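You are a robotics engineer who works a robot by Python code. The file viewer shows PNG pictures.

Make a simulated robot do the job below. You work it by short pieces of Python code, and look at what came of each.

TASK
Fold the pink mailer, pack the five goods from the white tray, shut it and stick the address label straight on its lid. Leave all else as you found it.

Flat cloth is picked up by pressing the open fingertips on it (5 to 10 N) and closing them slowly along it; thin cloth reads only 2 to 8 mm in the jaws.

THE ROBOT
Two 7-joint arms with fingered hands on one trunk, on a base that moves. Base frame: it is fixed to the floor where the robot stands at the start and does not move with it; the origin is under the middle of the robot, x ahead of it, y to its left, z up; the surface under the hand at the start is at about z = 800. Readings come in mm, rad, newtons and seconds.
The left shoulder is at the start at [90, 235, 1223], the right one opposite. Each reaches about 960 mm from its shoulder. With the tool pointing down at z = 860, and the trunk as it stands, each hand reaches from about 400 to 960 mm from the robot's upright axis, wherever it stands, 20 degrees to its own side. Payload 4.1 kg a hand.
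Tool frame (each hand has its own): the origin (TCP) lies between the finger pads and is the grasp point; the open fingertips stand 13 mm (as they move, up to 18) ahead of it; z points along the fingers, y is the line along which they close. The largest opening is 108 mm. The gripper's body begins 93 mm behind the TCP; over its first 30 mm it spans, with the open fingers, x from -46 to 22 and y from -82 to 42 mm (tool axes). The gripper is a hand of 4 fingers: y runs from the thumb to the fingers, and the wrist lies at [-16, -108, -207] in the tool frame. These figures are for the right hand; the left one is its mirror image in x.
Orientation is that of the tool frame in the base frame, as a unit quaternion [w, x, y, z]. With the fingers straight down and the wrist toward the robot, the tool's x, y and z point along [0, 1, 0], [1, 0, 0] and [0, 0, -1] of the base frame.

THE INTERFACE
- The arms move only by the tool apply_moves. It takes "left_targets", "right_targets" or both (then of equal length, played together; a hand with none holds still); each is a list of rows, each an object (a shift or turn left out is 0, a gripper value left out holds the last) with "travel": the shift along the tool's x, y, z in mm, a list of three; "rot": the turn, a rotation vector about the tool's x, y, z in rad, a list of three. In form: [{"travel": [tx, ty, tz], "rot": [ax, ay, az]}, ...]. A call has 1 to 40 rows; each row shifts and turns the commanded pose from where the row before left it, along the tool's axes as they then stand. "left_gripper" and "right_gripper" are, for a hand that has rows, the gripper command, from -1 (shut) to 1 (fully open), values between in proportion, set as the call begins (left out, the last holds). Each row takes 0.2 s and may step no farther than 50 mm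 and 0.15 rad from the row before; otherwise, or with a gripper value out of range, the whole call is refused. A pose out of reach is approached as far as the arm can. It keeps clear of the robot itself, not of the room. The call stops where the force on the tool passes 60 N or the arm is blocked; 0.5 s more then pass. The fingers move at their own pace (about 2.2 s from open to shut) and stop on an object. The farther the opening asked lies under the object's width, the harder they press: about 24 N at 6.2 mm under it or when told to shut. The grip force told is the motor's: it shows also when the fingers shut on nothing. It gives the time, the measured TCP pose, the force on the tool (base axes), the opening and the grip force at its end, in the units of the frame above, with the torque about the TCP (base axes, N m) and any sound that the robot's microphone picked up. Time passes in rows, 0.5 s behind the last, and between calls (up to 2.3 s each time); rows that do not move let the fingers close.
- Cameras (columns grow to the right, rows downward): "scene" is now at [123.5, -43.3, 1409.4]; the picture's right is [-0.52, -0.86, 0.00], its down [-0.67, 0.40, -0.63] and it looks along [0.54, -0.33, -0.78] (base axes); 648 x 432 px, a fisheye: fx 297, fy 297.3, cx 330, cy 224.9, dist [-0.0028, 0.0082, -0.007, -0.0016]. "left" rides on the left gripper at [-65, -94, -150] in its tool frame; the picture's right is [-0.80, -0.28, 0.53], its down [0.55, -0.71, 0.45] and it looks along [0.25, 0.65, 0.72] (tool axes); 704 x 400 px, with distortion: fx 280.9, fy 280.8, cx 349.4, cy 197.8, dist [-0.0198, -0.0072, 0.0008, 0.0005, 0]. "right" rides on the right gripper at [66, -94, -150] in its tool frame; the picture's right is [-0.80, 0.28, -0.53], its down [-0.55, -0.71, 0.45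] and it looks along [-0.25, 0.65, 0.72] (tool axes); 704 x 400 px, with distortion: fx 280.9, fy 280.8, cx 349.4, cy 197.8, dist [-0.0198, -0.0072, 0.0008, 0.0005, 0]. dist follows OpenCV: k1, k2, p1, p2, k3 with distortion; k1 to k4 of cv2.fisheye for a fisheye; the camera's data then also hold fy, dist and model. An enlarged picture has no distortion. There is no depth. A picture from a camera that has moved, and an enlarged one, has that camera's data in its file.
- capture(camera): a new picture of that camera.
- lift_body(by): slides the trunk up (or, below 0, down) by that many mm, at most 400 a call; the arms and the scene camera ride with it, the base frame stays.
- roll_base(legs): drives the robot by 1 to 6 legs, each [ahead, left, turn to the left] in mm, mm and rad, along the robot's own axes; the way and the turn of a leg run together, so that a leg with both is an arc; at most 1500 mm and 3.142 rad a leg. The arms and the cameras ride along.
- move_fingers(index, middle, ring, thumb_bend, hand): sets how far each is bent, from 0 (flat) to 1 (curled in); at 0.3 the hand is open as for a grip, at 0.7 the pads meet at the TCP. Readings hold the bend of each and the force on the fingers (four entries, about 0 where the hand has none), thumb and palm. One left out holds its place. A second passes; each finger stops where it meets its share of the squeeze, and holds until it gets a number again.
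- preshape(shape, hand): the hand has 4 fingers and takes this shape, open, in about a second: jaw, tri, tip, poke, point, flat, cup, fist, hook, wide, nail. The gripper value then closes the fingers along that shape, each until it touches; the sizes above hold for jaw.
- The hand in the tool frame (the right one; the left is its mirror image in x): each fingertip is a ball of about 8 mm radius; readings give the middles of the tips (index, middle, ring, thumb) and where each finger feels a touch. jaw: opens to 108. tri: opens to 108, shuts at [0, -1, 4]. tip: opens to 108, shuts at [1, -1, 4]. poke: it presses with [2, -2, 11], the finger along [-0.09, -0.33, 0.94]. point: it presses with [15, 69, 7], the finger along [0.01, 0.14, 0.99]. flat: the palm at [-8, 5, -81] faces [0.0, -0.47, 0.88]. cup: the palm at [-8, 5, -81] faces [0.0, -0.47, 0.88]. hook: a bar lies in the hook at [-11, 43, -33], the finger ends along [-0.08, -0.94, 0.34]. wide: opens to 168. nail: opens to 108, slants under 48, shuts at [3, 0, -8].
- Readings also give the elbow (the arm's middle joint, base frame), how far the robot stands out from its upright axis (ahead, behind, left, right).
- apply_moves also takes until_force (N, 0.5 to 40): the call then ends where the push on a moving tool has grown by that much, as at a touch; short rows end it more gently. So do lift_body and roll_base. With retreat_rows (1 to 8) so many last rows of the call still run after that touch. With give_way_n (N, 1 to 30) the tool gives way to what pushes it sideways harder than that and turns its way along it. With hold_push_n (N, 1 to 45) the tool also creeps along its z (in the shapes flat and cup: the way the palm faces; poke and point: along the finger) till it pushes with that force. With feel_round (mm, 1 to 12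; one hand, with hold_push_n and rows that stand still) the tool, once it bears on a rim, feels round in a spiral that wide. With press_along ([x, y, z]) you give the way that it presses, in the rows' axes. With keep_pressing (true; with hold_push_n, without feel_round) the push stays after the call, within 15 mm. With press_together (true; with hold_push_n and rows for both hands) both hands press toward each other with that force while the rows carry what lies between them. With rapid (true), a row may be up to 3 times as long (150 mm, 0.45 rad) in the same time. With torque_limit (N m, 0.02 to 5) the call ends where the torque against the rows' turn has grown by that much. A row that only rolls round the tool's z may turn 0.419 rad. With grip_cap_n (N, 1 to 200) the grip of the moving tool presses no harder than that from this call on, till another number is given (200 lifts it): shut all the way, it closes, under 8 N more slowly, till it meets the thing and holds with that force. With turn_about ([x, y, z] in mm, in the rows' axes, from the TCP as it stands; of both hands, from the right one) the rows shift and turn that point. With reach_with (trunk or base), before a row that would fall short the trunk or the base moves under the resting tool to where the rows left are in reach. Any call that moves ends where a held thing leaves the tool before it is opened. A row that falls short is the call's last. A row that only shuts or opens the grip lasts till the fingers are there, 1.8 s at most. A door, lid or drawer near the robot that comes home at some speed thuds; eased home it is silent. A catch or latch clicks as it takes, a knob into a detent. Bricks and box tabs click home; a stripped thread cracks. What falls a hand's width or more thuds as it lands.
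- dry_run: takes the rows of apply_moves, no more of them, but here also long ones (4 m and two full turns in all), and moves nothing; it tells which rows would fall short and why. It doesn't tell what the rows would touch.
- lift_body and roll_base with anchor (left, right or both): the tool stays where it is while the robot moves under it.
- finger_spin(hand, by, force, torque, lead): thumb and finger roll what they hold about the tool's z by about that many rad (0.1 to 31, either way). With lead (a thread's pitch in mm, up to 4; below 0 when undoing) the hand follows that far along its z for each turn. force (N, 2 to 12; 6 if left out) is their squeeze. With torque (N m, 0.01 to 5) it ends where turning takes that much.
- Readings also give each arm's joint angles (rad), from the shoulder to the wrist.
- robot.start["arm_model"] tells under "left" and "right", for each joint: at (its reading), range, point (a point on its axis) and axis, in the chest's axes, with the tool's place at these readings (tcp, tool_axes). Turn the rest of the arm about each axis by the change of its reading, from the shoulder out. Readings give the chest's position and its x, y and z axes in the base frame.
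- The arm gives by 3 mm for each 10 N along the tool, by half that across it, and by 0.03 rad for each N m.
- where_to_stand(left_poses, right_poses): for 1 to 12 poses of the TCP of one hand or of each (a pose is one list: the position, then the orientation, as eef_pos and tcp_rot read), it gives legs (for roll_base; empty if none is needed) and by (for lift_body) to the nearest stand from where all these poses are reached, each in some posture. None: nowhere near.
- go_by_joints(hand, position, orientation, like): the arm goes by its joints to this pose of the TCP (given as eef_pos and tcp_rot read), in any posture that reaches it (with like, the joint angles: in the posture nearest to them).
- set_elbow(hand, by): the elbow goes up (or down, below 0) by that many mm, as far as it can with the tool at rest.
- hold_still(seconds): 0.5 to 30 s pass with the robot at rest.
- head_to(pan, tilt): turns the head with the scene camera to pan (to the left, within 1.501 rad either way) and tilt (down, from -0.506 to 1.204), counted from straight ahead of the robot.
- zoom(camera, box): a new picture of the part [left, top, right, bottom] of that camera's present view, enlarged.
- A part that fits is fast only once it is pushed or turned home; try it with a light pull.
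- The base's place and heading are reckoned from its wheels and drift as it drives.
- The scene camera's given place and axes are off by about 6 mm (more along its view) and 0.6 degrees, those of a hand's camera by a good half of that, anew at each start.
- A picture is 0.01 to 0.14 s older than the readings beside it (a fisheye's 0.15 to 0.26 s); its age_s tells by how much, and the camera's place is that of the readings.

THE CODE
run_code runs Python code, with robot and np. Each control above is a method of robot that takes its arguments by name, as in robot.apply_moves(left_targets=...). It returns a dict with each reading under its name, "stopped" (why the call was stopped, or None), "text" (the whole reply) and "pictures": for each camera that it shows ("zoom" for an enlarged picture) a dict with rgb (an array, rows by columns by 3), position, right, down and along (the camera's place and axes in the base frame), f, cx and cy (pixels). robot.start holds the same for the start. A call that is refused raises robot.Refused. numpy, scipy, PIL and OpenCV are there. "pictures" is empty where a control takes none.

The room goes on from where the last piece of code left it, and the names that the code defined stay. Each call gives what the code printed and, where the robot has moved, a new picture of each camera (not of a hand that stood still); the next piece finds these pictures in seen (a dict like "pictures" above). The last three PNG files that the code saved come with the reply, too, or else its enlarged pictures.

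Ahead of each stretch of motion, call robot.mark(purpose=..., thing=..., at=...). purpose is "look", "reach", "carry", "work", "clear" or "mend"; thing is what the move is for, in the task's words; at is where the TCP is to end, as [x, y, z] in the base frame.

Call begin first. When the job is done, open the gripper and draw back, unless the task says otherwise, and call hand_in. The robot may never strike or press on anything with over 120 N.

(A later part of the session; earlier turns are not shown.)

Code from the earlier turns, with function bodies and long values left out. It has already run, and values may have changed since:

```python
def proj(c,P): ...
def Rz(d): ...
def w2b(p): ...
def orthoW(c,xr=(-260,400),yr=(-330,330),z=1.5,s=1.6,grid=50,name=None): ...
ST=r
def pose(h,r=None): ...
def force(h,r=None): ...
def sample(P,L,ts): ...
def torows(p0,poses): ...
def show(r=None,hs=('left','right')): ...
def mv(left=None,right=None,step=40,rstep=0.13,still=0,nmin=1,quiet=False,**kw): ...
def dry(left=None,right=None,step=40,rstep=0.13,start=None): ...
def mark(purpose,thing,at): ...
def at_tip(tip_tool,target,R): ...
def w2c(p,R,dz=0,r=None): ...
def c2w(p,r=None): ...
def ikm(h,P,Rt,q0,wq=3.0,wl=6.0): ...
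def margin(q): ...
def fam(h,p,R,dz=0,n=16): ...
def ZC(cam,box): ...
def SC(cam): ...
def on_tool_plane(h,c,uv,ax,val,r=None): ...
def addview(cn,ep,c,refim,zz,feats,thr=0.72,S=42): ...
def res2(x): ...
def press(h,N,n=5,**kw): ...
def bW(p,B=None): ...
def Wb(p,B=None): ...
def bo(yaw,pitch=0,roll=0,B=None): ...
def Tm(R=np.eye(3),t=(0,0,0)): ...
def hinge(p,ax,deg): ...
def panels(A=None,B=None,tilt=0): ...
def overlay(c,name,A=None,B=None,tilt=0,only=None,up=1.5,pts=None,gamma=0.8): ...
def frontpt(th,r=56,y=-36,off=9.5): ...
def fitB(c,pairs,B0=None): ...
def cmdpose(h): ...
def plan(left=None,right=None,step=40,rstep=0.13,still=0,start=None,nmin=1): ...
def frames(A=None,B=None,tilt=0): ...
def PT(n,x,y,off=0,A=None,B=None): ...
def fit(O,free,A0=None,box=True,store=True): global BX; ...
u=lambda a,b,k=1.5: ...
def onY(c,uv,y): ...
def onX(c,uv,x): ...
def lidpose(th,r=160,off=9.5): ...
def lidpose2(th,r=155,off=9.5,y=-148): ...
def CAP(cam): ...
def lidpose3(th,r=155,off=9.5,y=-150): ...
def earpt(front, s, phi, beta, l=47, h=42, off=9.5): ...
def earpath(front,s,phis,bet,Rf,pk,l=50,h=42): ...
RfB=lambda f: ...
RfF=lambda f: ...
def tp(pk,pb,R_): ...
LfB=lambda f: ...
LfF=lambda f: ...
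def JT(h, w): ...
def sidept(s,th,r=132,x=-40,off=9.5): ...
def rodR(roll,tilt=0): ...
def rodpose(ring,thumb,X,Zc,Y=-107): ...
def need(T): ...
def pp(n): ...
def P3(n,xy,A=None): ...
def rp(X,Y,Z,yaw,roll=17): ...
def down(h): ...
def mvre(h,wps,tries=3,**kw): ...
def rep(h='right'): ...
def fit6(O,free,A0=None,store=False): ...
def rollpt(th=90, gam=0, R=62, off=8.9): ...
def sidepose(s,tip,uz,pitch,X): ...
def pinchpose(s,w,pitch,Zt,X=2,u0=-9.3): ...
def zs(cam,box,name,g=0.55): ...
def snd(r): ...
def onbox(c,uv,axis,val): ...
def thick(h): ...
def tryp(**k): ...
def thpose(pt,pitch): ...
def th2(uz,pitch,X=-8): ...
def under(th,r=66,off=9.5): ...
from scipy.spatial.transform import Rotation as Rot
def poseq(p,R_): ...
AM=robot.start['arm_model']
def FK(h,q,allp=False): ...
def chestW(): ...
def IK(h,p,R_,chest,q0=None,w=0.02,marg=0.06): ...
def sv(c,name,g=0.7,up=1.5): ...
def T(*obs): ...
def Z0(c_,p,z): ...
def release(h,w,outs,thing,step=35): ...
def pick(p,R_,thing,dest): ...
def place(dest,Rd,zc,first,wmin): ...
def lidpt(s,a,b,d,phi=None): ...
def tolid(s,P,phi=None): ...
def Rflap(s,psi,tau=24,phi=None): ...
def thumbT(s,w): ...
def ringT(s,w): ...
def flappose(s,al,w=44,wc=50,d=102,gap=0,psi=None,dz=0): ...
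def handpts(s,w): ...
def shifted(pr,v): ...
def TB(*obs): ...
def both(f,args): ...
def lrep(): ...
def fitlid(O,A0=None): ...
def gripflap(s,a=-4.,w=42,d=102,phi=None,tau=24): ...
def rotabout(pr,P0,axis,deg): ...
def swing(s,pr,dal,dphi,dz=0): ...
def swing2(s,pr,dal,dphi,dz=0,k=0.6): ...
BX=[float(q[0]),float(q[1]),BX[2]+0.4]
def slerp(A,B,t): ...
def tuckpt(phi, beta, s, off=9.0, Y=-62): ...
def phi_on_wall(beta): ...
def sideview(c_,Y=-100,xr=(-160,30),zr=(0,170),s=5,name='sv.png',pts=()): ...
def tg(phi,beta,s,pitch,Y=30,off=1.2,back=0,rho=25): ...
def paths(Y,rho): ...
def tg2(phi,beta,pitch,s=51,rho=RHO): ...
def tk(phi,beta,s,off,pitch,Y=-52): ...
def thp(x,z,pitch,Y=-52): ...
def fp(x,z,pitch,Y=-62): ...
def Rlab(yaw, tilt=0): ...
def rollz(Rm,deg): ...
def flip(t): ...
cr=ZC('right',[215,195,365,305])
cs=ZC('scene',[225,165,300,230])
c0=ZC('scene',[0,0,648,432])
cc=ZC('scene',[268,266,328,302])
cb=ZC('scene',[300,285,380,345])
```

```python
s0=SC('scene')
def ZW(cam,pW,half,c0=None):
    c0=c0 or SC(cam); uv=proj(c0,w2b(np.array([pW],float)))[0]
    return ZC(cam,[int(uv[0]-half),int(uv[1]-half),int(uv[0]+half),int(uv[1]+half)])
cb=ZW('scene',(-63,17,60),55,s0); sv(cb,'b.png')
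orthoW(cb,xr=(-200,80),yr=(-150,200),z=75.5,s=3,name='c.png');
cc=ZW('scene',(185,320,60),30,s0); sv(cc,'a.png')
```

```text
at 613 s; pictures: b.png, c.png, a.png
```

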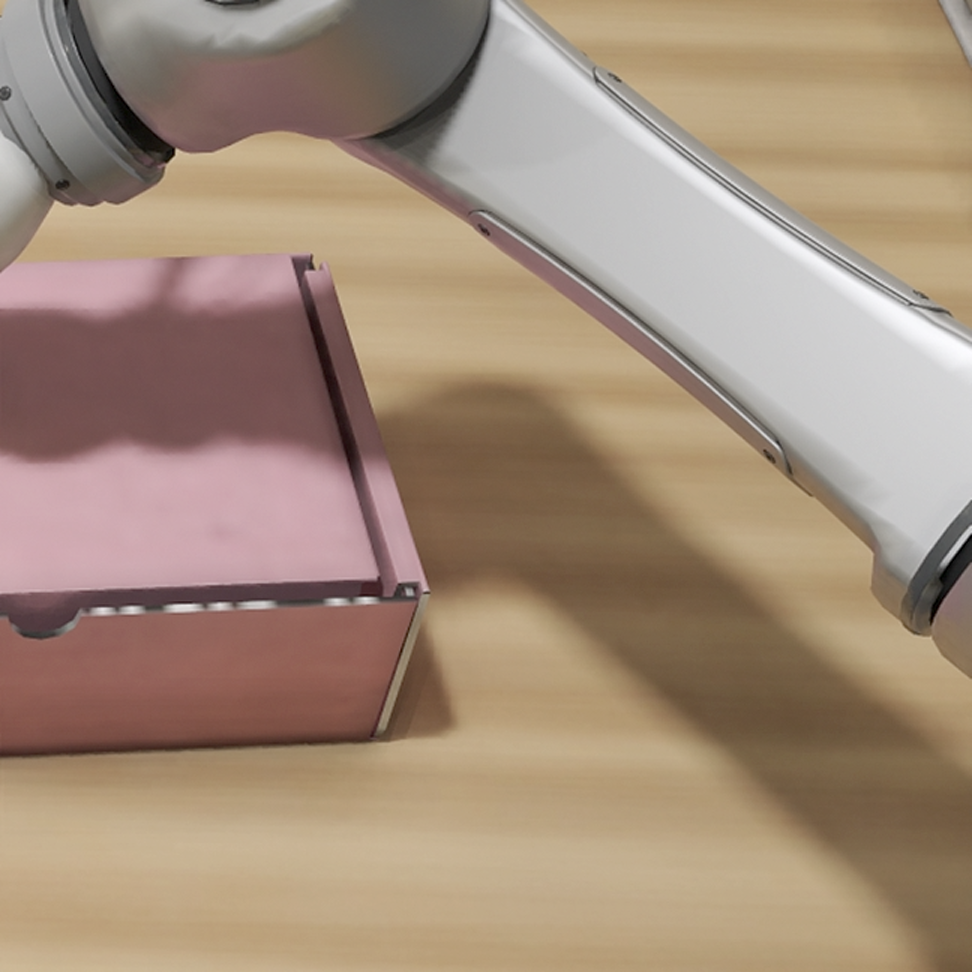

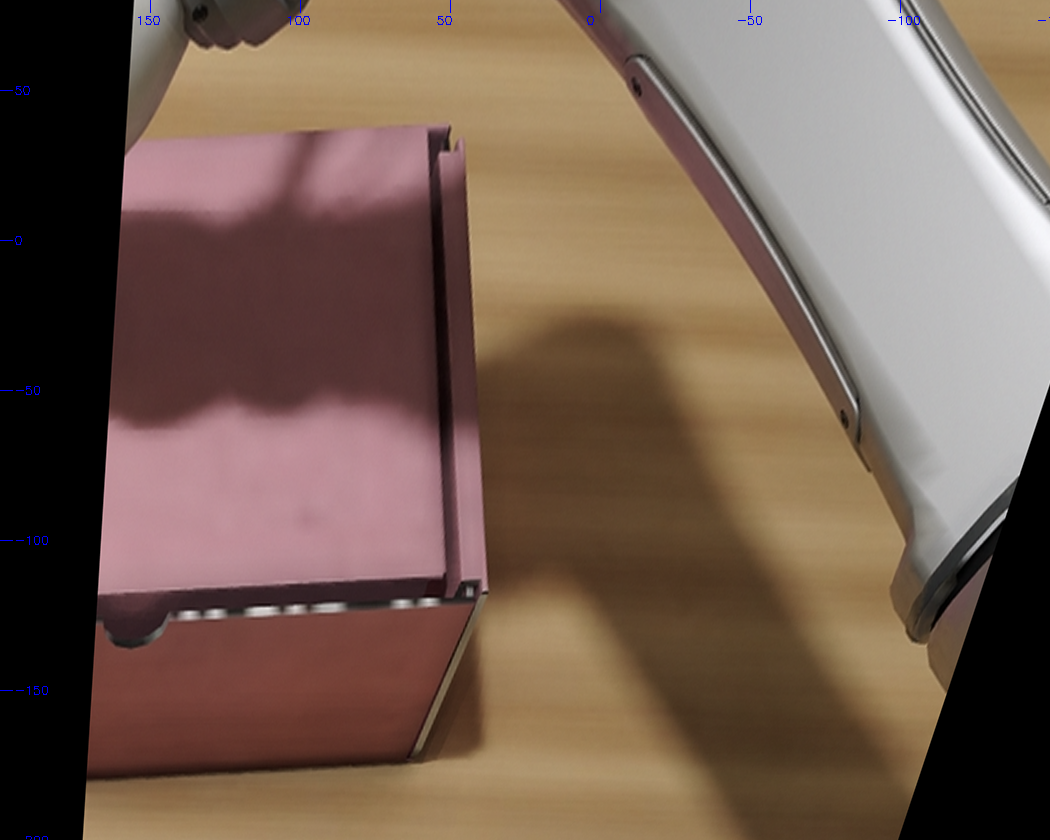

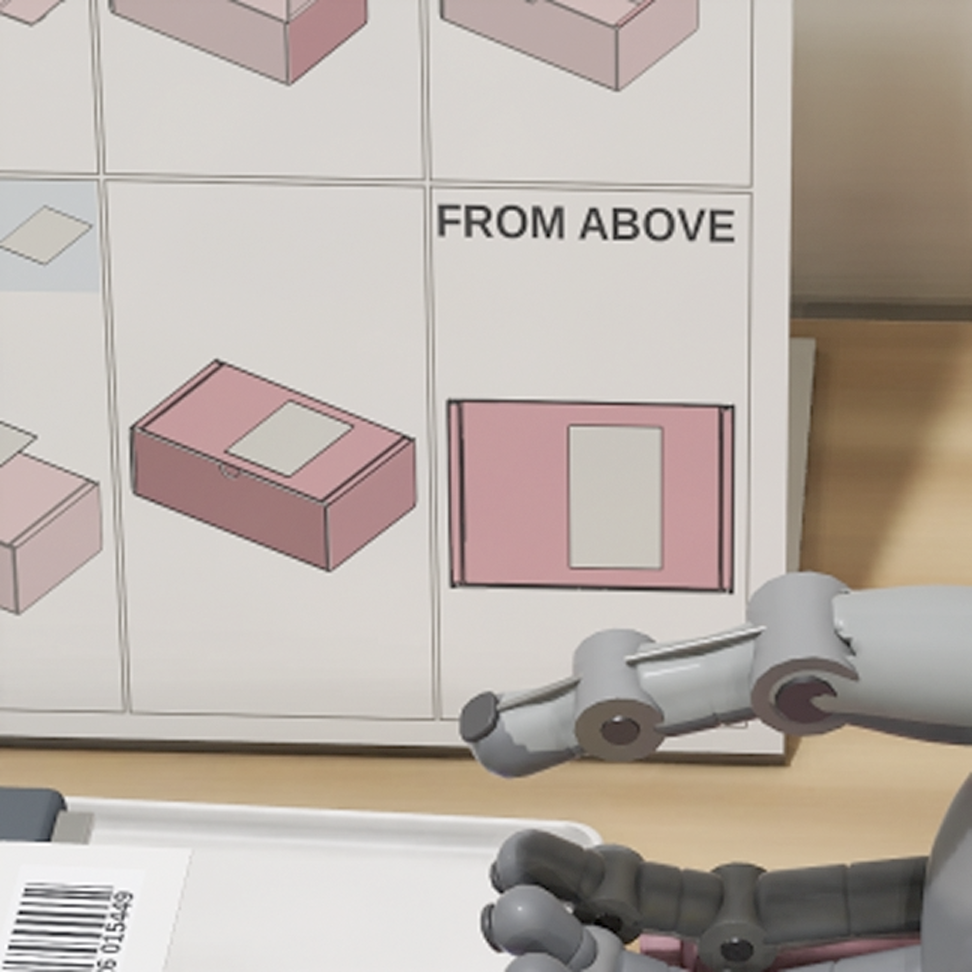

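```python
print(BX,bW([0,0,0]),chestW())
cb=ZW('scene',(-40,160,60),70,s0); sv(cb,'b.png')
orthoW(cb,xr=(-200,100),yr=(0,340),z=75.5,s=3,name='c.png');
cl=ZC('left',[0,0,704,400]); sv(cl,'a.png')
```

```text
[-62.86897205282322, 17.52172970017351, 0.7768156938147442] [-62.87  17.52   0.  ] (array([-708.4 ,  229.84,  403.2 ]), array([[ 1.,  0.,  0.],
       [-0.,  1.,  0.],
       [-0., -0.,  1.]]))
at 613 s; pictures: b.png, c.png, a.png
```

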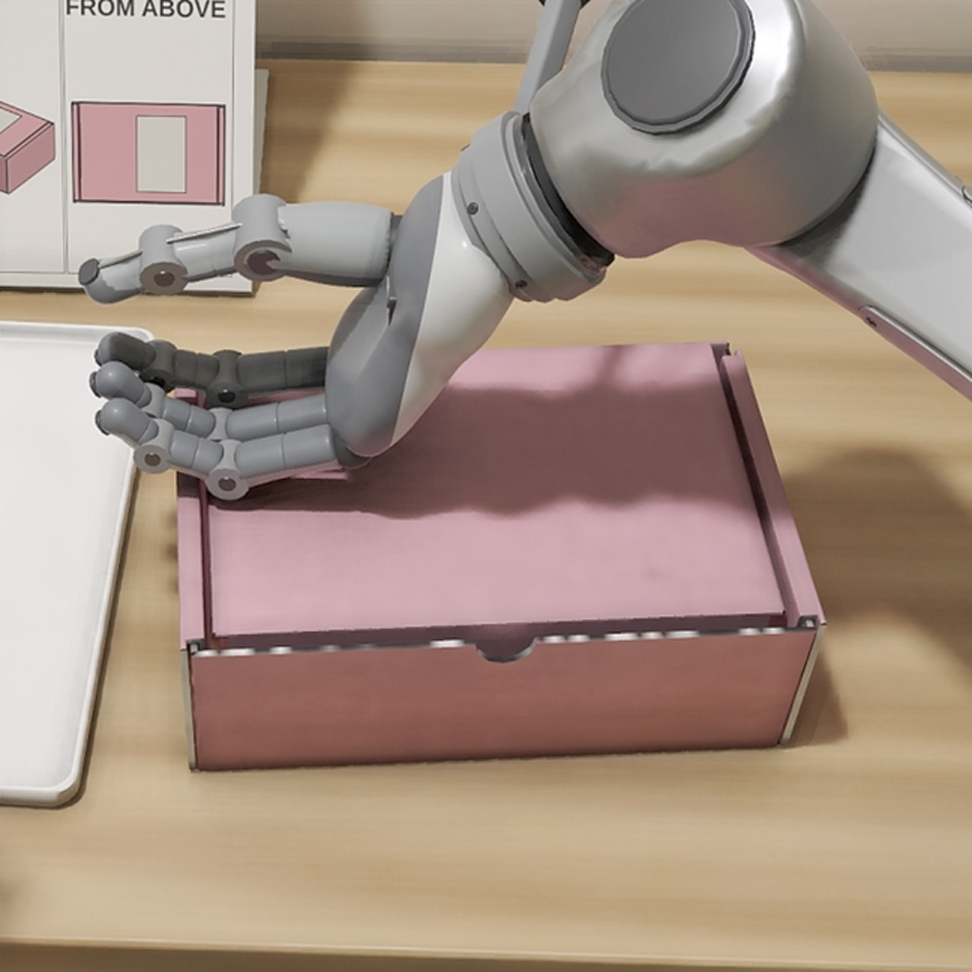

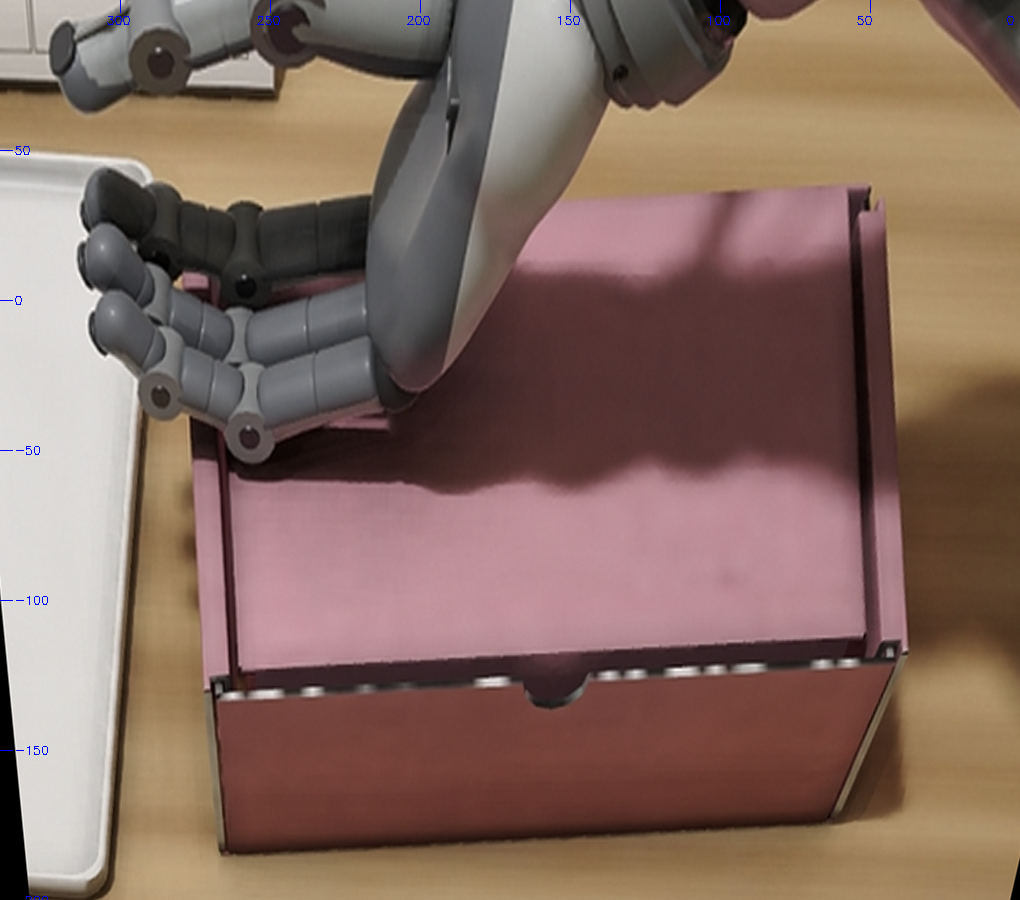

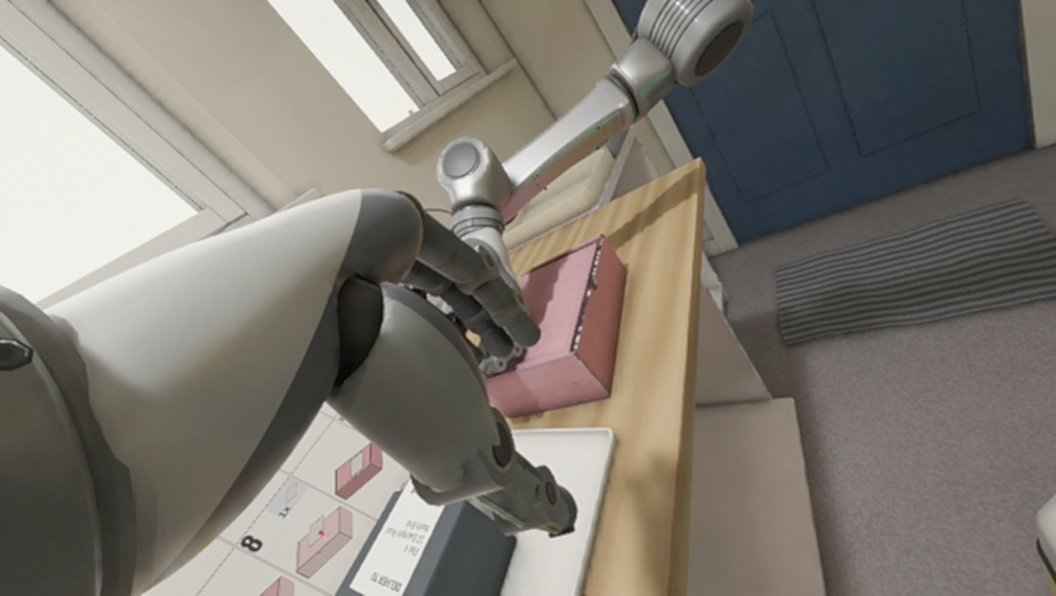

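```python
rep('right'); rep('left')
print(ST['text'][:2500])
c1=ZW('scene',(-25,245,85),24,s0); sv(c1,'a.png')
l0=SC('left'); c2=ZW('left',(-25,245,85),50,l0); sv(c2,'b.png')
c3=ZC('right',[0,0,704,400]); sv(c3,'c.png')
```

```text
613.4 None F [-0.51 -1.5   8.7 ] ff [0.0, 9.1, 0.1, 0.0, 0.1, 0.0] w 23.9 gf 0.1 sound None
  box tips [[59.6, 282.0, 112.2], [41.3, 281.8, 111.2], [24.0, 278.4, 111.1], [51.1, 281.6, 153.2]] 
  tool [[7.9, 20.1, 5.2], [-10.3, 21.2, 4.0], [-27.4, 21.5, -0.4], [-0.7, -20.8, 2.6]] [None, [-9.0, 59.0, -33.5], None, None]
613.4 None F [-0.3   0.33  0.4 ] ff [0.0, 0.0, 0.0, 0.0, 0.1, 0.1] w 66.2 gf 0.1 sound None
  box tips [[-146.4, 368.0, 195.9], [-129.1, 372.8, 197.5], [-115.1, 380.8, 202.4], [-165.4, 441.6, 164.3]] 
  tool [[-7.1, 23.5, 5.2], [10.6, 26.9, 4.9], [26.7, 27.8, -0.1], [7.0, -57.5, 2.4]] None
time: 613.4
left_eef_pos: [370.7, 34.1, 990.7]
left_tcp_rot: [0.215, 0.973, 0.084, 0.016]
left_contact_force: [-0.2, 0.4, 0.4]
left_torque: [-0.01, 0.0, 0.04]
left_gripper_width: 66.2
left_gripper_force: 0.1
left_shape: fingers
left_bend: [0.59, 0.56, 0.56, 0.35]
left_finger forces: [0.0, 0.0, 0.0, 0.0, 0.1, 0.1]
left_fingertips: [[-7.1, 23.5, 5.2], [10.6, 26.9, 4.9], [26.7, 27.8, -0.1], [7.0, -57.5, 2.4]]
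left_joint angles: [0.716, 1.513, -0.993, 2.454, 1.283, -0.272, 0.063]
left_elbow: [210.1, 521.4, 1207.9]
right_eef_pos: [535.1, -129.0, 932.5]
right_tcp_rot: [-0.683, 0.712, -0.117, 0.11]
right_contact_force: [-0.9, -1.3, 8.7]
right_torque: [-0.35, 0.19, 0.02]
right_gripper_width: 23.9
right_gripper_force: 0.1
right_shape: jaw
right_bend: [0.6, 0.61, 0.6, 0.62]
right_finger forces: [0.0, 9.1, 0.1, 0.0, 0.1, 0.0]
right_fingertips: [[7.9, 20.1, 5.2], [-10.3, 21.2, 4.0], [-27.4, 21.5, -0.4], [-0.7, -20.8, 2.6]]
right_touch: [-, [-9.0, 59.0, -33.5], -, -]
right_joint angles: [0.913, 0.449, -0.737, 1.087, -1.461, 1.114, -1.122]
right_elbow: [142.5, -434.2, 1018.5]
trunk travel left (down, up): [-711.0, 229.0]
robot x, y, heading: [-156.5, -0.7, -0.277]
stands out: [770.0, 289.0, 677.0, 418.0]
chest position: [-149.6, -1.8, 1203.2]
chest axes: [[0.9612, -0.276, -0.0027], [0.276, 0.9612, -0.0013], [0.003, 0.0005, 1.0]]
head pan, tilt: [0.0, 0.85]
stops so far: 1
at 613 s; pictures: a.png, b.png, c.png
```

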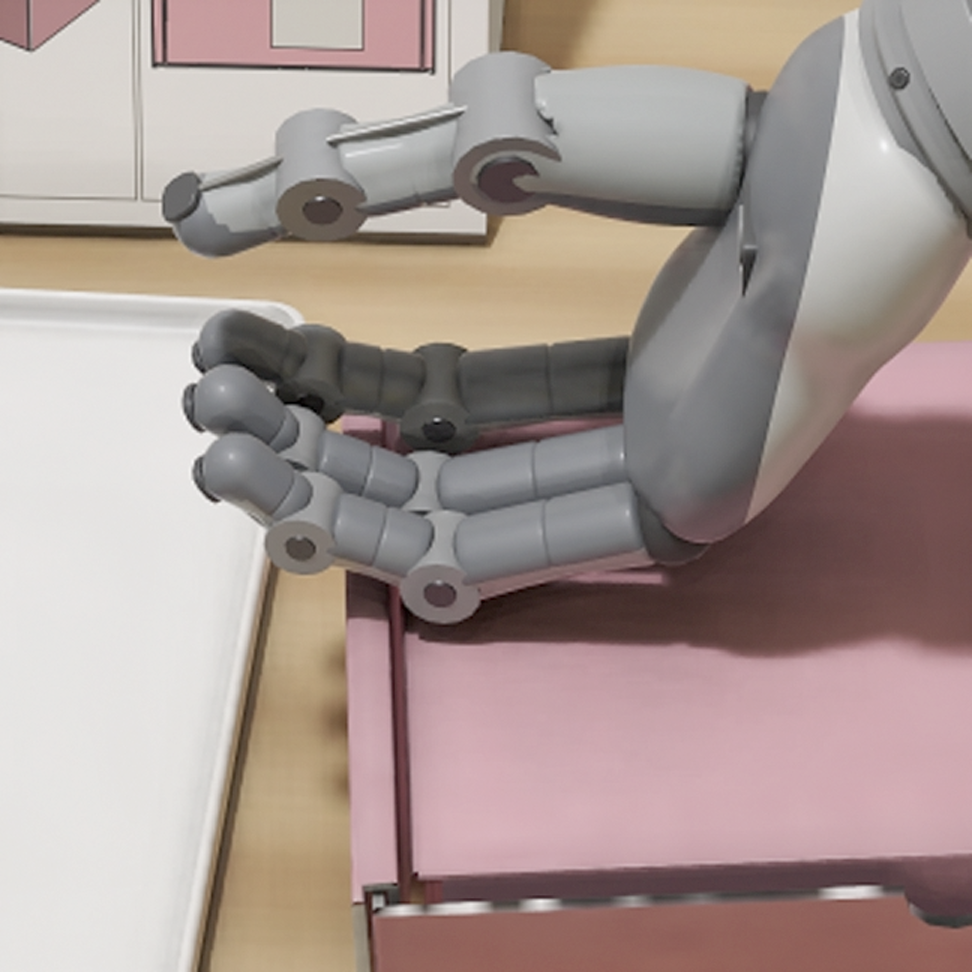

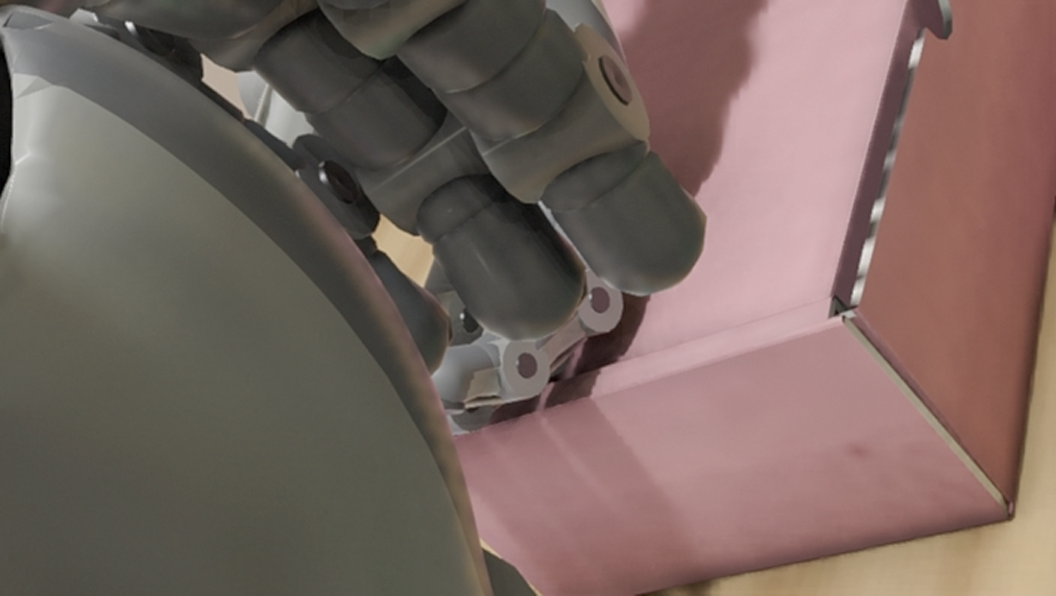

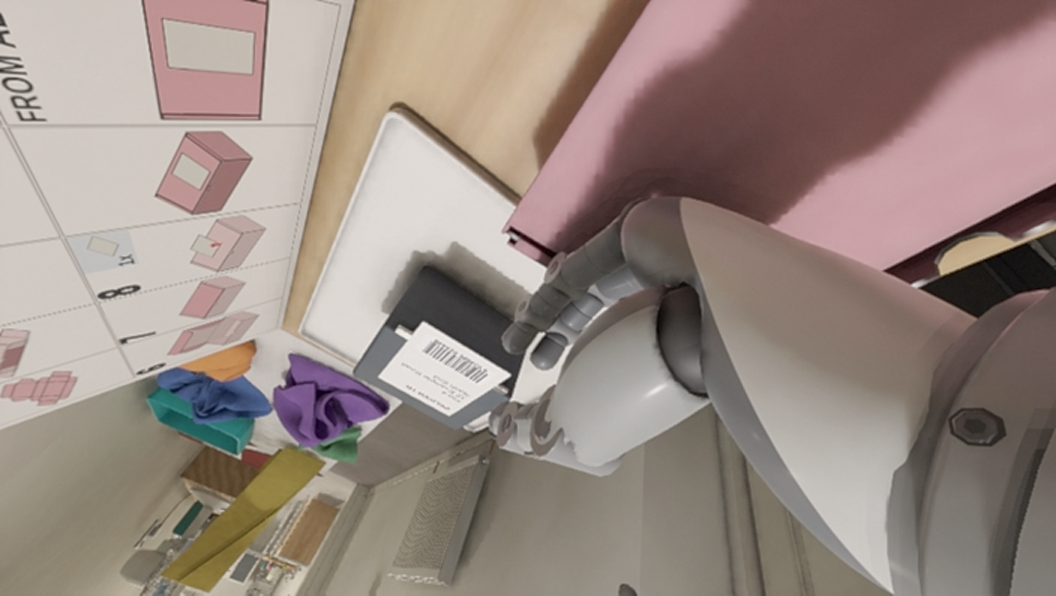

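```python
P={'lidFL':(217,636),'lidFR':(783,612),'lidBR':(713,344),'wallFL':(181,648),'wallFR':(824,622),'botFL':(192,770),'botFR':(790,743)}
for k,v in P.items(): print(k,Z0(cb,v,0.5 if 'bot' in k else 75.5))
print('tri lidFL',T((cb,(217,636)),(c2,(832,297))),'wallFL',T((cb,(181,648)),(c2,(842,319))),'botFL',T((cb,(192,770)),(c2,(1012,516))))
print(np.array(AM['right']['range']).round(2).tolist())
ch=chestW()[0]
def chk(h,p,R_,q0=None):
    q,e,a,pts=IK(h,p,R_,ch,q0); print(np.round(p),q.round(2),round(e,1),round(a,1),'elb',pts[3].round(),'wr',pts[5].round()); return q
for yaw in (87.5,70):
  for tilt in (45,60,70):
    print(yaw,tilt); q=chk('right',(-40,350,50),Rlab(yaw,tilt)); chk('right',(-40,270,50),Rlab(yaw,tilt),q)
print('pick');q=chk('right',(0,389,79),Rlab(87.5))
print('put')
for Y in (0,50,80,139):
    chk('right',(-88,Y,104),Rlab(2,15),q)
```

```text
lidFL [-123.8  258.9   75.5]
lidFR [-112.    52.1   75.5]
lidBR [36.7 56.4 75.5]
wallFL [-129.5  271.7   75.5]
wallFR [-116.8   38.    75.5]
botFL [-128.1  270.5    0.5]
botFR [-114.6   35.1    0.5]
tri lidFL (array([-120.5,  259.1,   71. ]), [0.4, 0.4]) wallFL (array([-129.7,  271.7,   74.9]), [0.5, 0.5]) botFL (array([-128.3,  270.5,   -0.3]), [0.6, 0.6])
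[[-1.15, 2.97], [-0.4, 2.57], [-2.57, 2.57], [0.03, 2.51], [-2.86, 2.86], [-2.01, 2.01], [-3.0, 3.0]]
87.5 45
[-40 350  50] [ 1.25  0.24 -1.09  0.88 -1.84  1.39 -0.71] 0.0 0.0 elb [-256.   15.  302.] wr [-59. 281. 273.]
[-40 270  50] [ 1.18  0.42 -1.08  1.06 -1.82  1.41 -0.73] 0.0 0.0 elb [-262.  -61.  297.] wr [-59. 201. 273.]
87.5 60
[-40 350  50] [ 1.37  0.1  -1.18  0.67 -1.9   1.55 -0.71] 0.0 0.0 elb [-257.   81.  333.] wr [-57. 341. 283.]
[-40 270  50] [ 1.3   0.31 -1.19  0.93 -1.89  1.57 -0.68] 0.0 0.0 elb [-249.   -6.  327.] wr [-57. 261. 283.]
87.5 70
[-40 350  50] [ 1.45 -0.04 -1.23  0.44 -1.95  1.64 -0.78] 0.0 0.0 elb [-271.  138.  348.] wr [-55. 382. 282.]
[-40 270  50] [ 1.37  0.21 -1.25  0.81 -1.94  1.68 -0.69] 0.0 0.0 elb [-248.   38.  340.] wr [-55. 302. 282.]
70 45
[-40 350  50] [ 1.23  0.24 -1.08  0.96 -1.91  1.39 -0.34] 0.0 0.0 elb [-258.   11.  296.] wr [-79. 290. 273.]
[-40 270  50] [ 1.16  0.43 -1.07  1.14 -1.89  1.41 -0.36] 0.0 0.0 elb [-265.  -65.  292.] wr [-79. 210. 273.]
70 60
[-40 350  50] [ 1.37  0.08 -1.16  0.66 -1.89  1.57 -0.41] 0.0 0.0 elb [-259.   85.  331.] wr [-59. 346. 283.]
[-40 270  50] [ 1.29  0.3  -1.17  0.93 -1.88  1.6  -0.37] 0.0 0.0 elb [-250.   -2.  323.] wr [-59. 266. 283.]
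70 70
[-40 350  50] [ 1.47 -0.11 -1.18  0.29 -1.92  1.67 -0.56] 0.1 0.0 elb [-281.  161.  349.] wr [-45. 385. 282.]
[-40 270  50] [ 1.36  0.18 -1.21  0.73 -1.91  1.72 -0.44] 0.0 0.0 elb [-250.   50.  336.] wr [-45. 305. 282.]
pick
[  0 389  79] [ 0.97  0.19 -0.75  0.72 -1.45  1.02 -1.32] 0.0 0.0 elb [-300.   -2.  208.] wr [-25. 183. 187.]
put
[-88   0 104] [ 0.31  0.42 -0.08  2.08 -2.8   1.65  0.32] 0.0 0.0 elb [-491. -154.   81.] wr [-260.   10.  262.]
[-88  50 104] [ 0.41  0.49 -0.3   2.07 -2.8   1.66  0.55] 0.0 0.0 elb [-453. -166.  106.] wr [-260.   60.  262.]
[-88  80 104] [ 0.49  0.51 -0.42  2.05 -2.8   1.67  0.67] 0.0 0.0 elb [-428. -165.  122.] wr [-260.   90.  262.]
[-88 139 104] [ 0.64  0.49 -0.62  2.   -2.8   1.68  0.87] 0.0 0.0 elb [-380. -144.  151.] wr [-260.  149.  262.]
at 613 s; pictures: none, as the robot has not moved
```

```python
BX=[-46.3,159.0,3.1]
p0,R0=pose('right')
def ontool(c_,px,xt):
    A=Z0(c_,px,0); B=Z0(c_,px,200); a=R0.T@(A-p0); b=R0.T@(B-p0); t=(xt-a[0])/(b[0]-a[0]); return (a+t*(b-a)).round(1)
print('ring DIP',ontool(c1,(300,547),-36),'PIP',ontool(c1,(440,594),-36),'MCP',ontool(c1,(665,530),-36))
print('thumb IP',ontool(c1,(320,208),-10),'MCP',ontool(c1,(507,177),-14),'base',ontool(c1,(745,160),-12),'tip',ontool(c1,(215,225),-1))
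for px in [(400,440),(450,375),(505,300),(560,300),(610,260)]: print('back',ontool(cb,px,-30))
HM=[((9,20,5),8),((-10,21,4),8),((-28,21,0),8),((9,37,-9),8.5),((-10,38,-10),8.5),((-28,38,-13),8.5),((9,50,-33),8.5),((-10,51,-33.5),8.5),((-28,50,-37),8.5),
    ((9,42,-58),9),((-10,42,-58),9),((-28,42,-60),9),((9,33,-84),11),((-10,33,-84),11),((-30,33,-86),11),((-10,8,-105),18),((-10,-20,-130),20),((-12,-55,-150),38),
    ((-1,-21,2.6),8),((-2,-30,-18),10),((-4,-38,-50),13),((-8,-40,-95),18)]
def dbox(p,lo,hi): return np.linalg.norm(np.maximum(np.maximum(np.array(lo)-p,p-np.array(hi)),0))
def clr(p,R_,B=None):
    B=B or BX; o={'box':1e3,'label':1e3,'disp':1e3,'tray':1e3}
    for c_,r_ in HM:
        w=np.array(p,float)+R_@np.array(c_,float); b=Rz(B[2]).T@(w-np.array([B[0],B[1],0]))
        o['box']=min(o['box'],dbox(b,(-77,-118,0),(77,118,75.5))-r_)
        o['label']=min(o['label'],dbox(w,(-42.5,380,78),(39,500,79.5))-r_)
        o['disp']=min(o['disp'],dbox(w,(-62,412,0),(62,522,78))-r_,dbox(w,(-52,404,74),(50,412,79))-r_)
        o['tray']=min(o['tray'],dbox(w,(-140,285,0),(150,640,14))-r_)
    return {k:round(float(v),1) for k,v in o.items()}
def clrpath(start,wps,B=None,n=4):
    a=start
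    for b in wps:
        for t in np.arange(1,n+1)/n:
            p=np.array(a[0],float)*(1-t)+np.array(b[0],float)*t; R_=Rot.from_matrix(a[1])*Rot.from_rotvec(t*Rot.from_matrix(a[1].T@b[1]).as_rotvec())
            print(p.round(),clr(p,R_.as_matrix(),B))
        a=b
print(clr(p0,R0))
W1=[((-15,296,150),Rlab(88,5)),((-50,335,135),Rlab(91,38)),((-60,353,95),Rlab(93,60)),((-60,353,62),Rlab(93,60))]
clrpath((p0,R0),W1)
tryp(right=W1+[((-55,258,62),Rlab(93,60))])
```

```text
ring DIP [-36.   38.5 -11.6] PIP [-36.   51.7 -39.2] MCP [-36.   33.7 -85.6]
thumb IP [-10.  -27.  -19.3] MCP [-14.  -37.4 -56.3] base [ -12.   -39.5 -101.4] tip [ -1.  -15.8   3.3]
back [ -30.    34.4 -105.2]
back [ -30.     2.1 -123.2]
back [ -30.   -32.4 -141.6]
back [ -30.   -32.3 -160.6]
back [ -30.   -49.5 -176.5]
{'box': -1.0, 'label': 78.3, 'disp': 101.1, 'tray': 64.5}
[-15. 296. 137.] {'box': 3.8, 'label': 80.3, 'disp': 102.8, 'tray': 69.2}
[-15. 296. 141.] {'box': 8.5, 'label': 82.4, 'disp': 104.6, 'tray': 74.0}
[-15. 296. 146.] {'box': 13.3, 'label': 84.7, 'disp': 106.5, 'tray': 78.7}
[-15. 296. 150.] {'box': 18.1, 'label': 87.2, 'disp': 108.6, 'tray': 83.5}
[-24. 306. 146.] {'box': 20.3, 'label': 79.4, 'disp': 100.7, 'tray': 84.7}
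[-32. 316. 142.] {'box': 23.3, 'label': 71.6, 'disp': 92.9, 'tray': 86.8}
[-41. 325. 139.] {'box': 27.1, 'label': 64.0, 'disp': 85.3, 'tray': 88.2}
[-50. 335. 135.] {'box': 31.4, 'label': 56.6, 'disp': 77.7, 'tray': 88.7}
[-52. 340. 125.] {'box': 27.2, 'label': 49.4, 'disp': 68.5, 'tray': 81.8}
[-55. 344. 115.] {'box': 23.6, 'label': 43.1, 'disp': 56.1, 'tray': 75.0}
[-58. 348. 105.] {'box': 20.8, 'label': 33.4, 'disp': 44.2, 'tray': 67.3}
[-60. 353.  95.] {'box': 19.3, 'label': 23.7, 'disp': 33.1, 'tray': 58.7}
[-60. 353.  87.] {'box': 12.9, 'label': 18.1, 'disp': 28.8, 'tray': 50.4}
[-60. 353.  78.] {'box': 8.4, 'label': 14.2, 'disp': 26.0, 'tray': 42.2}
[-60. 353.  70.] {'box': 6.3, 'label': 12.9, 'disp': 25.1, 'tray': 33.9}
[-60. 353.  62.] {'box': 6.2, 'label': 14.3, 'disp': 25.4, 'tray': 25.7}
every row is in reach
at 613 s; pictures: scene
```

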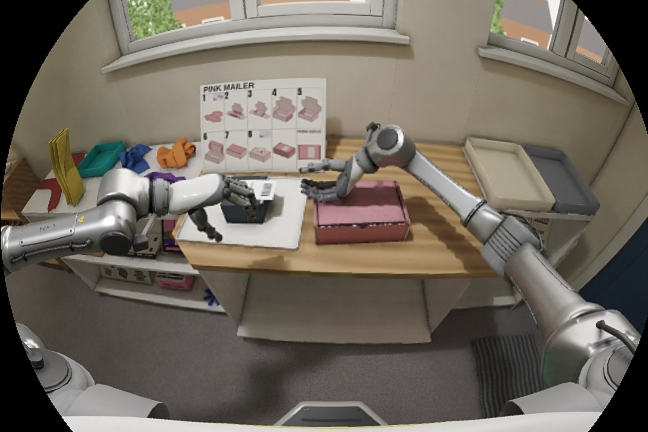

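```python
Rd=Rlab(91,60)
mark('mend','pink mailer',(-55,352,62))
r=mv(right=[((-15,296,148),Rlab(88,5)),((-47,333,135),Rlab(90,38)),((-55,351,95),Rd),((-55,352,62),Rd)],step=30)
rep('right')
if not r['stopped'] and np.linalg.norm(force('right'))<6:
    mark('mend','pink mailer',(-55,257,62))
    r=mv(right=[((-55,257,62),Rd)],step=14)
    rep('right')
```

```text
t 615.9 stopped: None
  right p [-55.43 349.67  62.3 ] z [-0.01  0.5  -0.86] y [ 0.01 -0.86 -0.5 ] F [-0.63  0.03  0.3 ] w 23.9 gf 0.1 ff [0.1, 0.0, 0.0, 0.0, 0.0, 0.1]
     tips [[-47.4, 335.1, 47.6], [-65.1, 333.3, 48.3], [-82.6, 330.4, 52.0], [-56.7, 369.6, 69.9]] q [1.396, 0.161, -1.239, 0.826, -1.831, 1.56, -0.67] elb [-247.   59.  344.]
  * right joints allow a turn about the tool's z of [0.698, -3.84]
  * stops so far 1
615.9 None F [-0.63  0.03  0.3 ] ff [0.1, 0.0, 0.0, 0.0, 0.0, 0.1] w 23.9 gf 0.1 sound None
  box tips [[8.5, 175.9, 47.6], [-9.4, 175.0, 48.3], [-26.9, 173.1, 52.0], [1.0, 210.9, 69.9]] 
  tool [[7.9, 20.1, 5.2], [-9.9, 21.1, 4.0], [-27.4, 21.5, -0.4], [-1.0, -21.1, 3.5]] None
t 618.4 stopped: None
  right p [-55.41 257.09  63.7 ] z [-0.    0.5  -0.87] y [ 0.02 -0.86 -0.5 ] F [0.54 0.67 0.6 ] w 23.9 gf 0.1 ff [0.1, 0.8, 0.1, 0.0, 0.0, 0.0]
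     tips [[-47.2, 242.4, 49.2], [-65.0, 240.7, 49.6], [-82.4, 237.9, 53.1], [-56.8, 277.1, 71.3]] q [1.312, 0.394, -1.229, 1.093, -1.848, 1.569, -0.651] elb [-246.  -40.  340.]
  * right_touch [None, [-8.4, 56.0, -45.8], None, None]
  * right joints allow a turn about the tool's z of [4.014, -4.538]
  * stops so far 1
618.4 None F [0.54 0.67 0.6 ] ff [0.1, 0.8, 0.1, 0.0, 0.0, 0.0] w 23.9 gf 0.1 sound None
  box tips [[3.6, 83.4, 49.2], [-14.2, 82.6, 49.6], [-31.8, 80.7, 53.1], [-4.1, 118.5, 71.3]] 
  tool [[7.9, 20.1, 5.2], [-9.9, 21.1, 4.0], [-27.4, 21.5, -0.4], [-1.0, -21.1, 3.5]] [None, [-8.4, 56.0, -45.8], None, None]
at 618 s; pictures: scene, right
```

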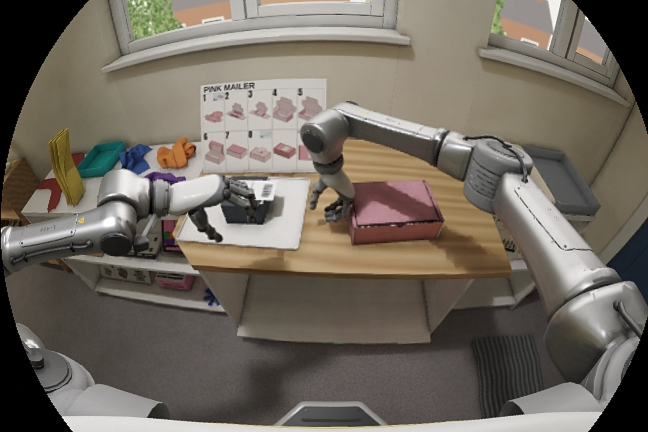

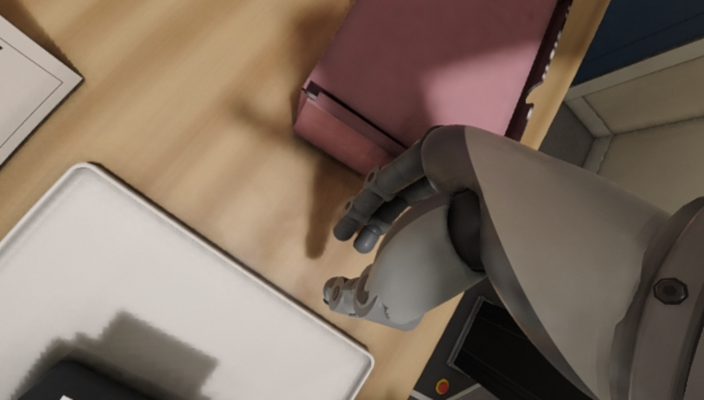

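```python
s0=SC('scene'); cb=ZW('scene',(-46,70,60),62,s0); sv(cb,'a.png')
r0=SC('right'); c3=ZC('right',[280,0,640,200]); sv(c3,'b.png')
l0=SC('left'); c2=ZW('left',(-60,100,60),60,l0); sv(c2,'c.png')
```

```text
at 618 s; pictures: a.png, b.png, c.png
```

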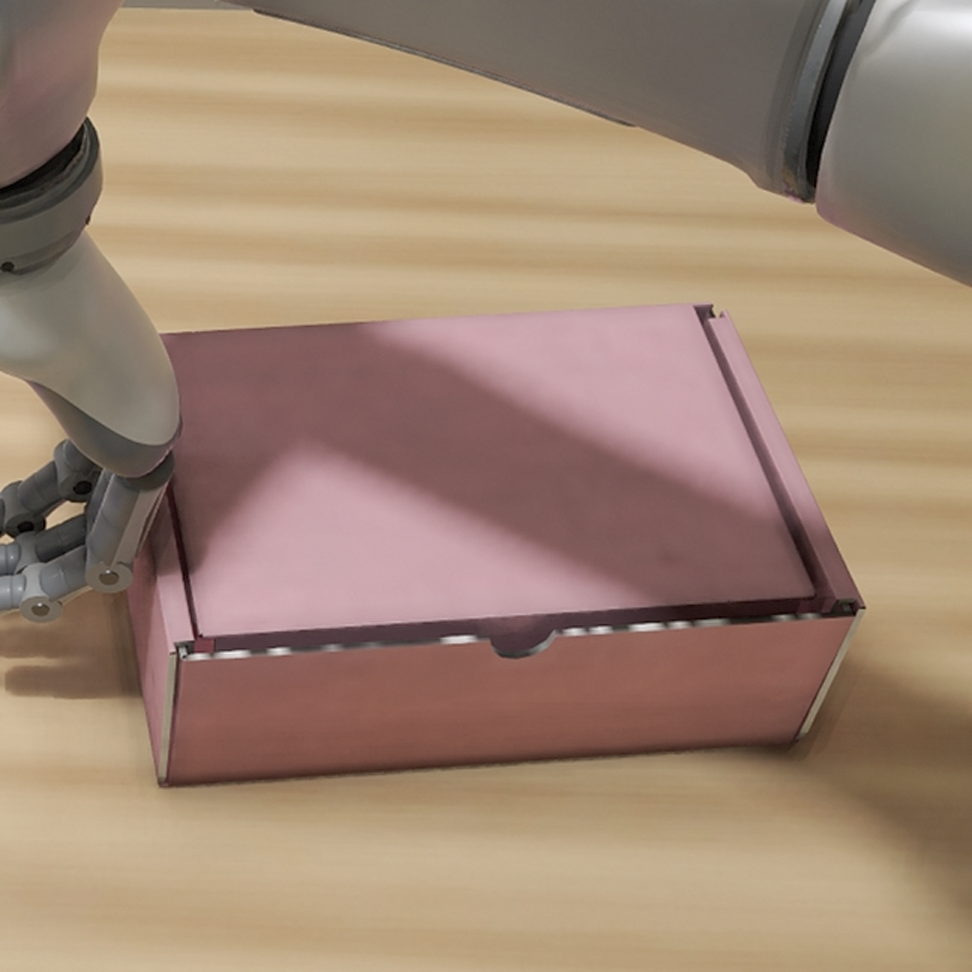

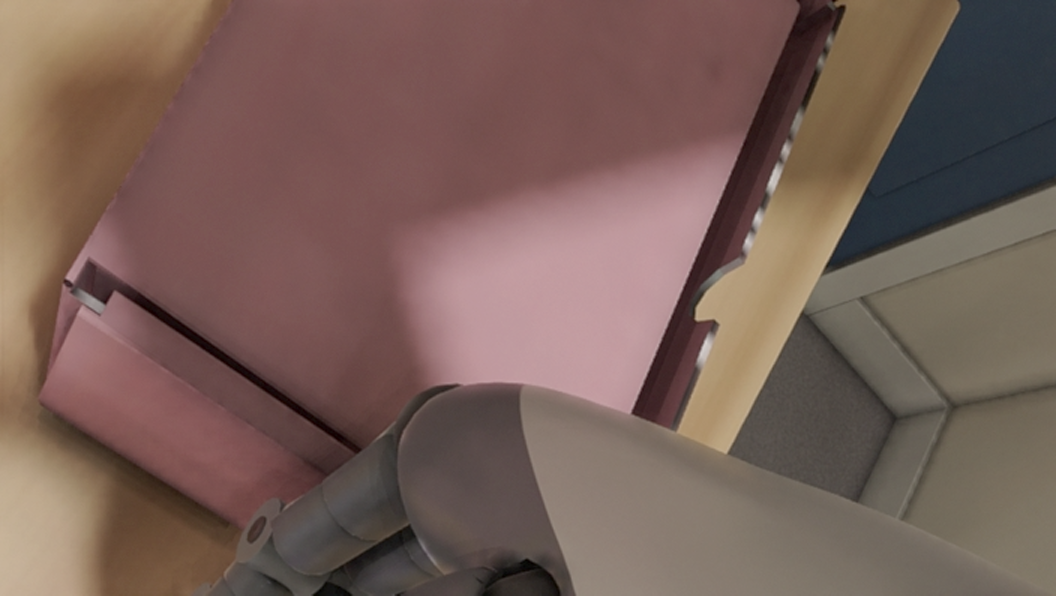

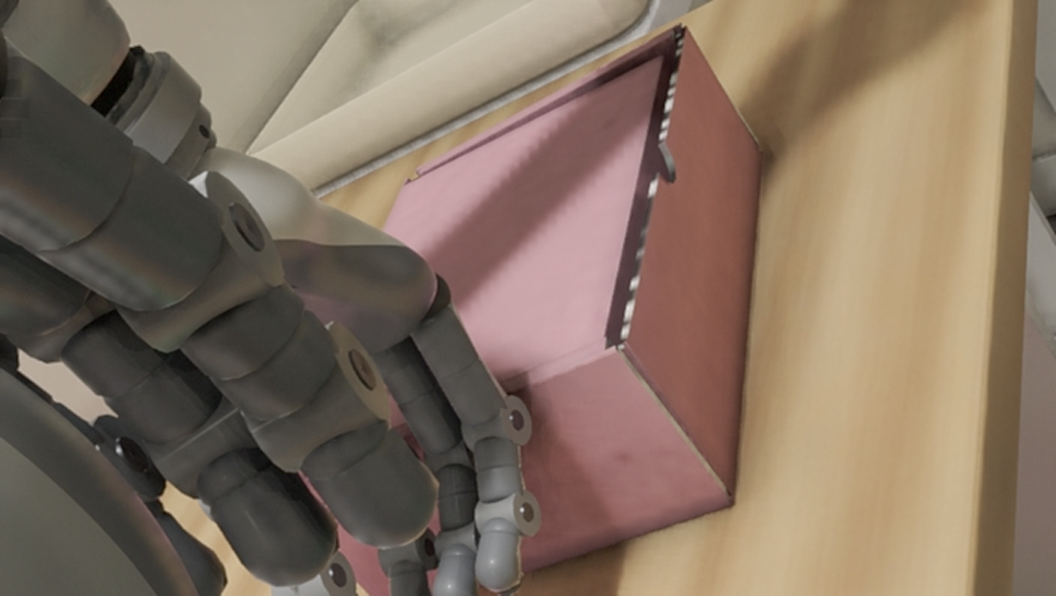

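```python
print('lidFR',T((cb,(814,595)),(c2,(663,56))), T((cb,(814,595)),(c3,(799,2))))
print('lidFL',Z0(cb,(200,635),70))
print('wallFL',T((cb,(175,646)),(c2,(619,349))),'botFL',T((cb,(161,785)),(c2,(731,505))))
print('wallFR',T((cb,(865,607)),(c2,(683,26))),'botFR',T((cb,(797,742)),(c2,(762,150))))
print('lidBR',Z0(cb,(694,305),75.5),'lidBL',Z0(c3,(91,257),75.5))
orthoW(cb,xr=(-170,70),yr=(-80,220),z=73,s=3.3,name='c.png');
```

```text
lidFR (array([-98.1, -41.6,  70. ]), [0.2, 0.2]) (array([-96.6, -42.9,  71.3]), [2.1, 2.1])
lidFL [-116.   167.8   70. ]
wallFL (array([-126.6,  176.9,   74.4]), [1.6, 1.6]) botFL (array([-125.7,  177.2,   -0.4]), [0.1, 0.1])
wallFR (array([-107. ,  -55.6,   73.2]), [0.7, 0.7]) botFR (array([-107.8,  -52.8,    2.1]), [0.2, 0.2])
lidBR [ 45.5 -29.9  75.5] lidBL [ 28.9 179.   75.5]
at 618 s; pictures: c.png
```

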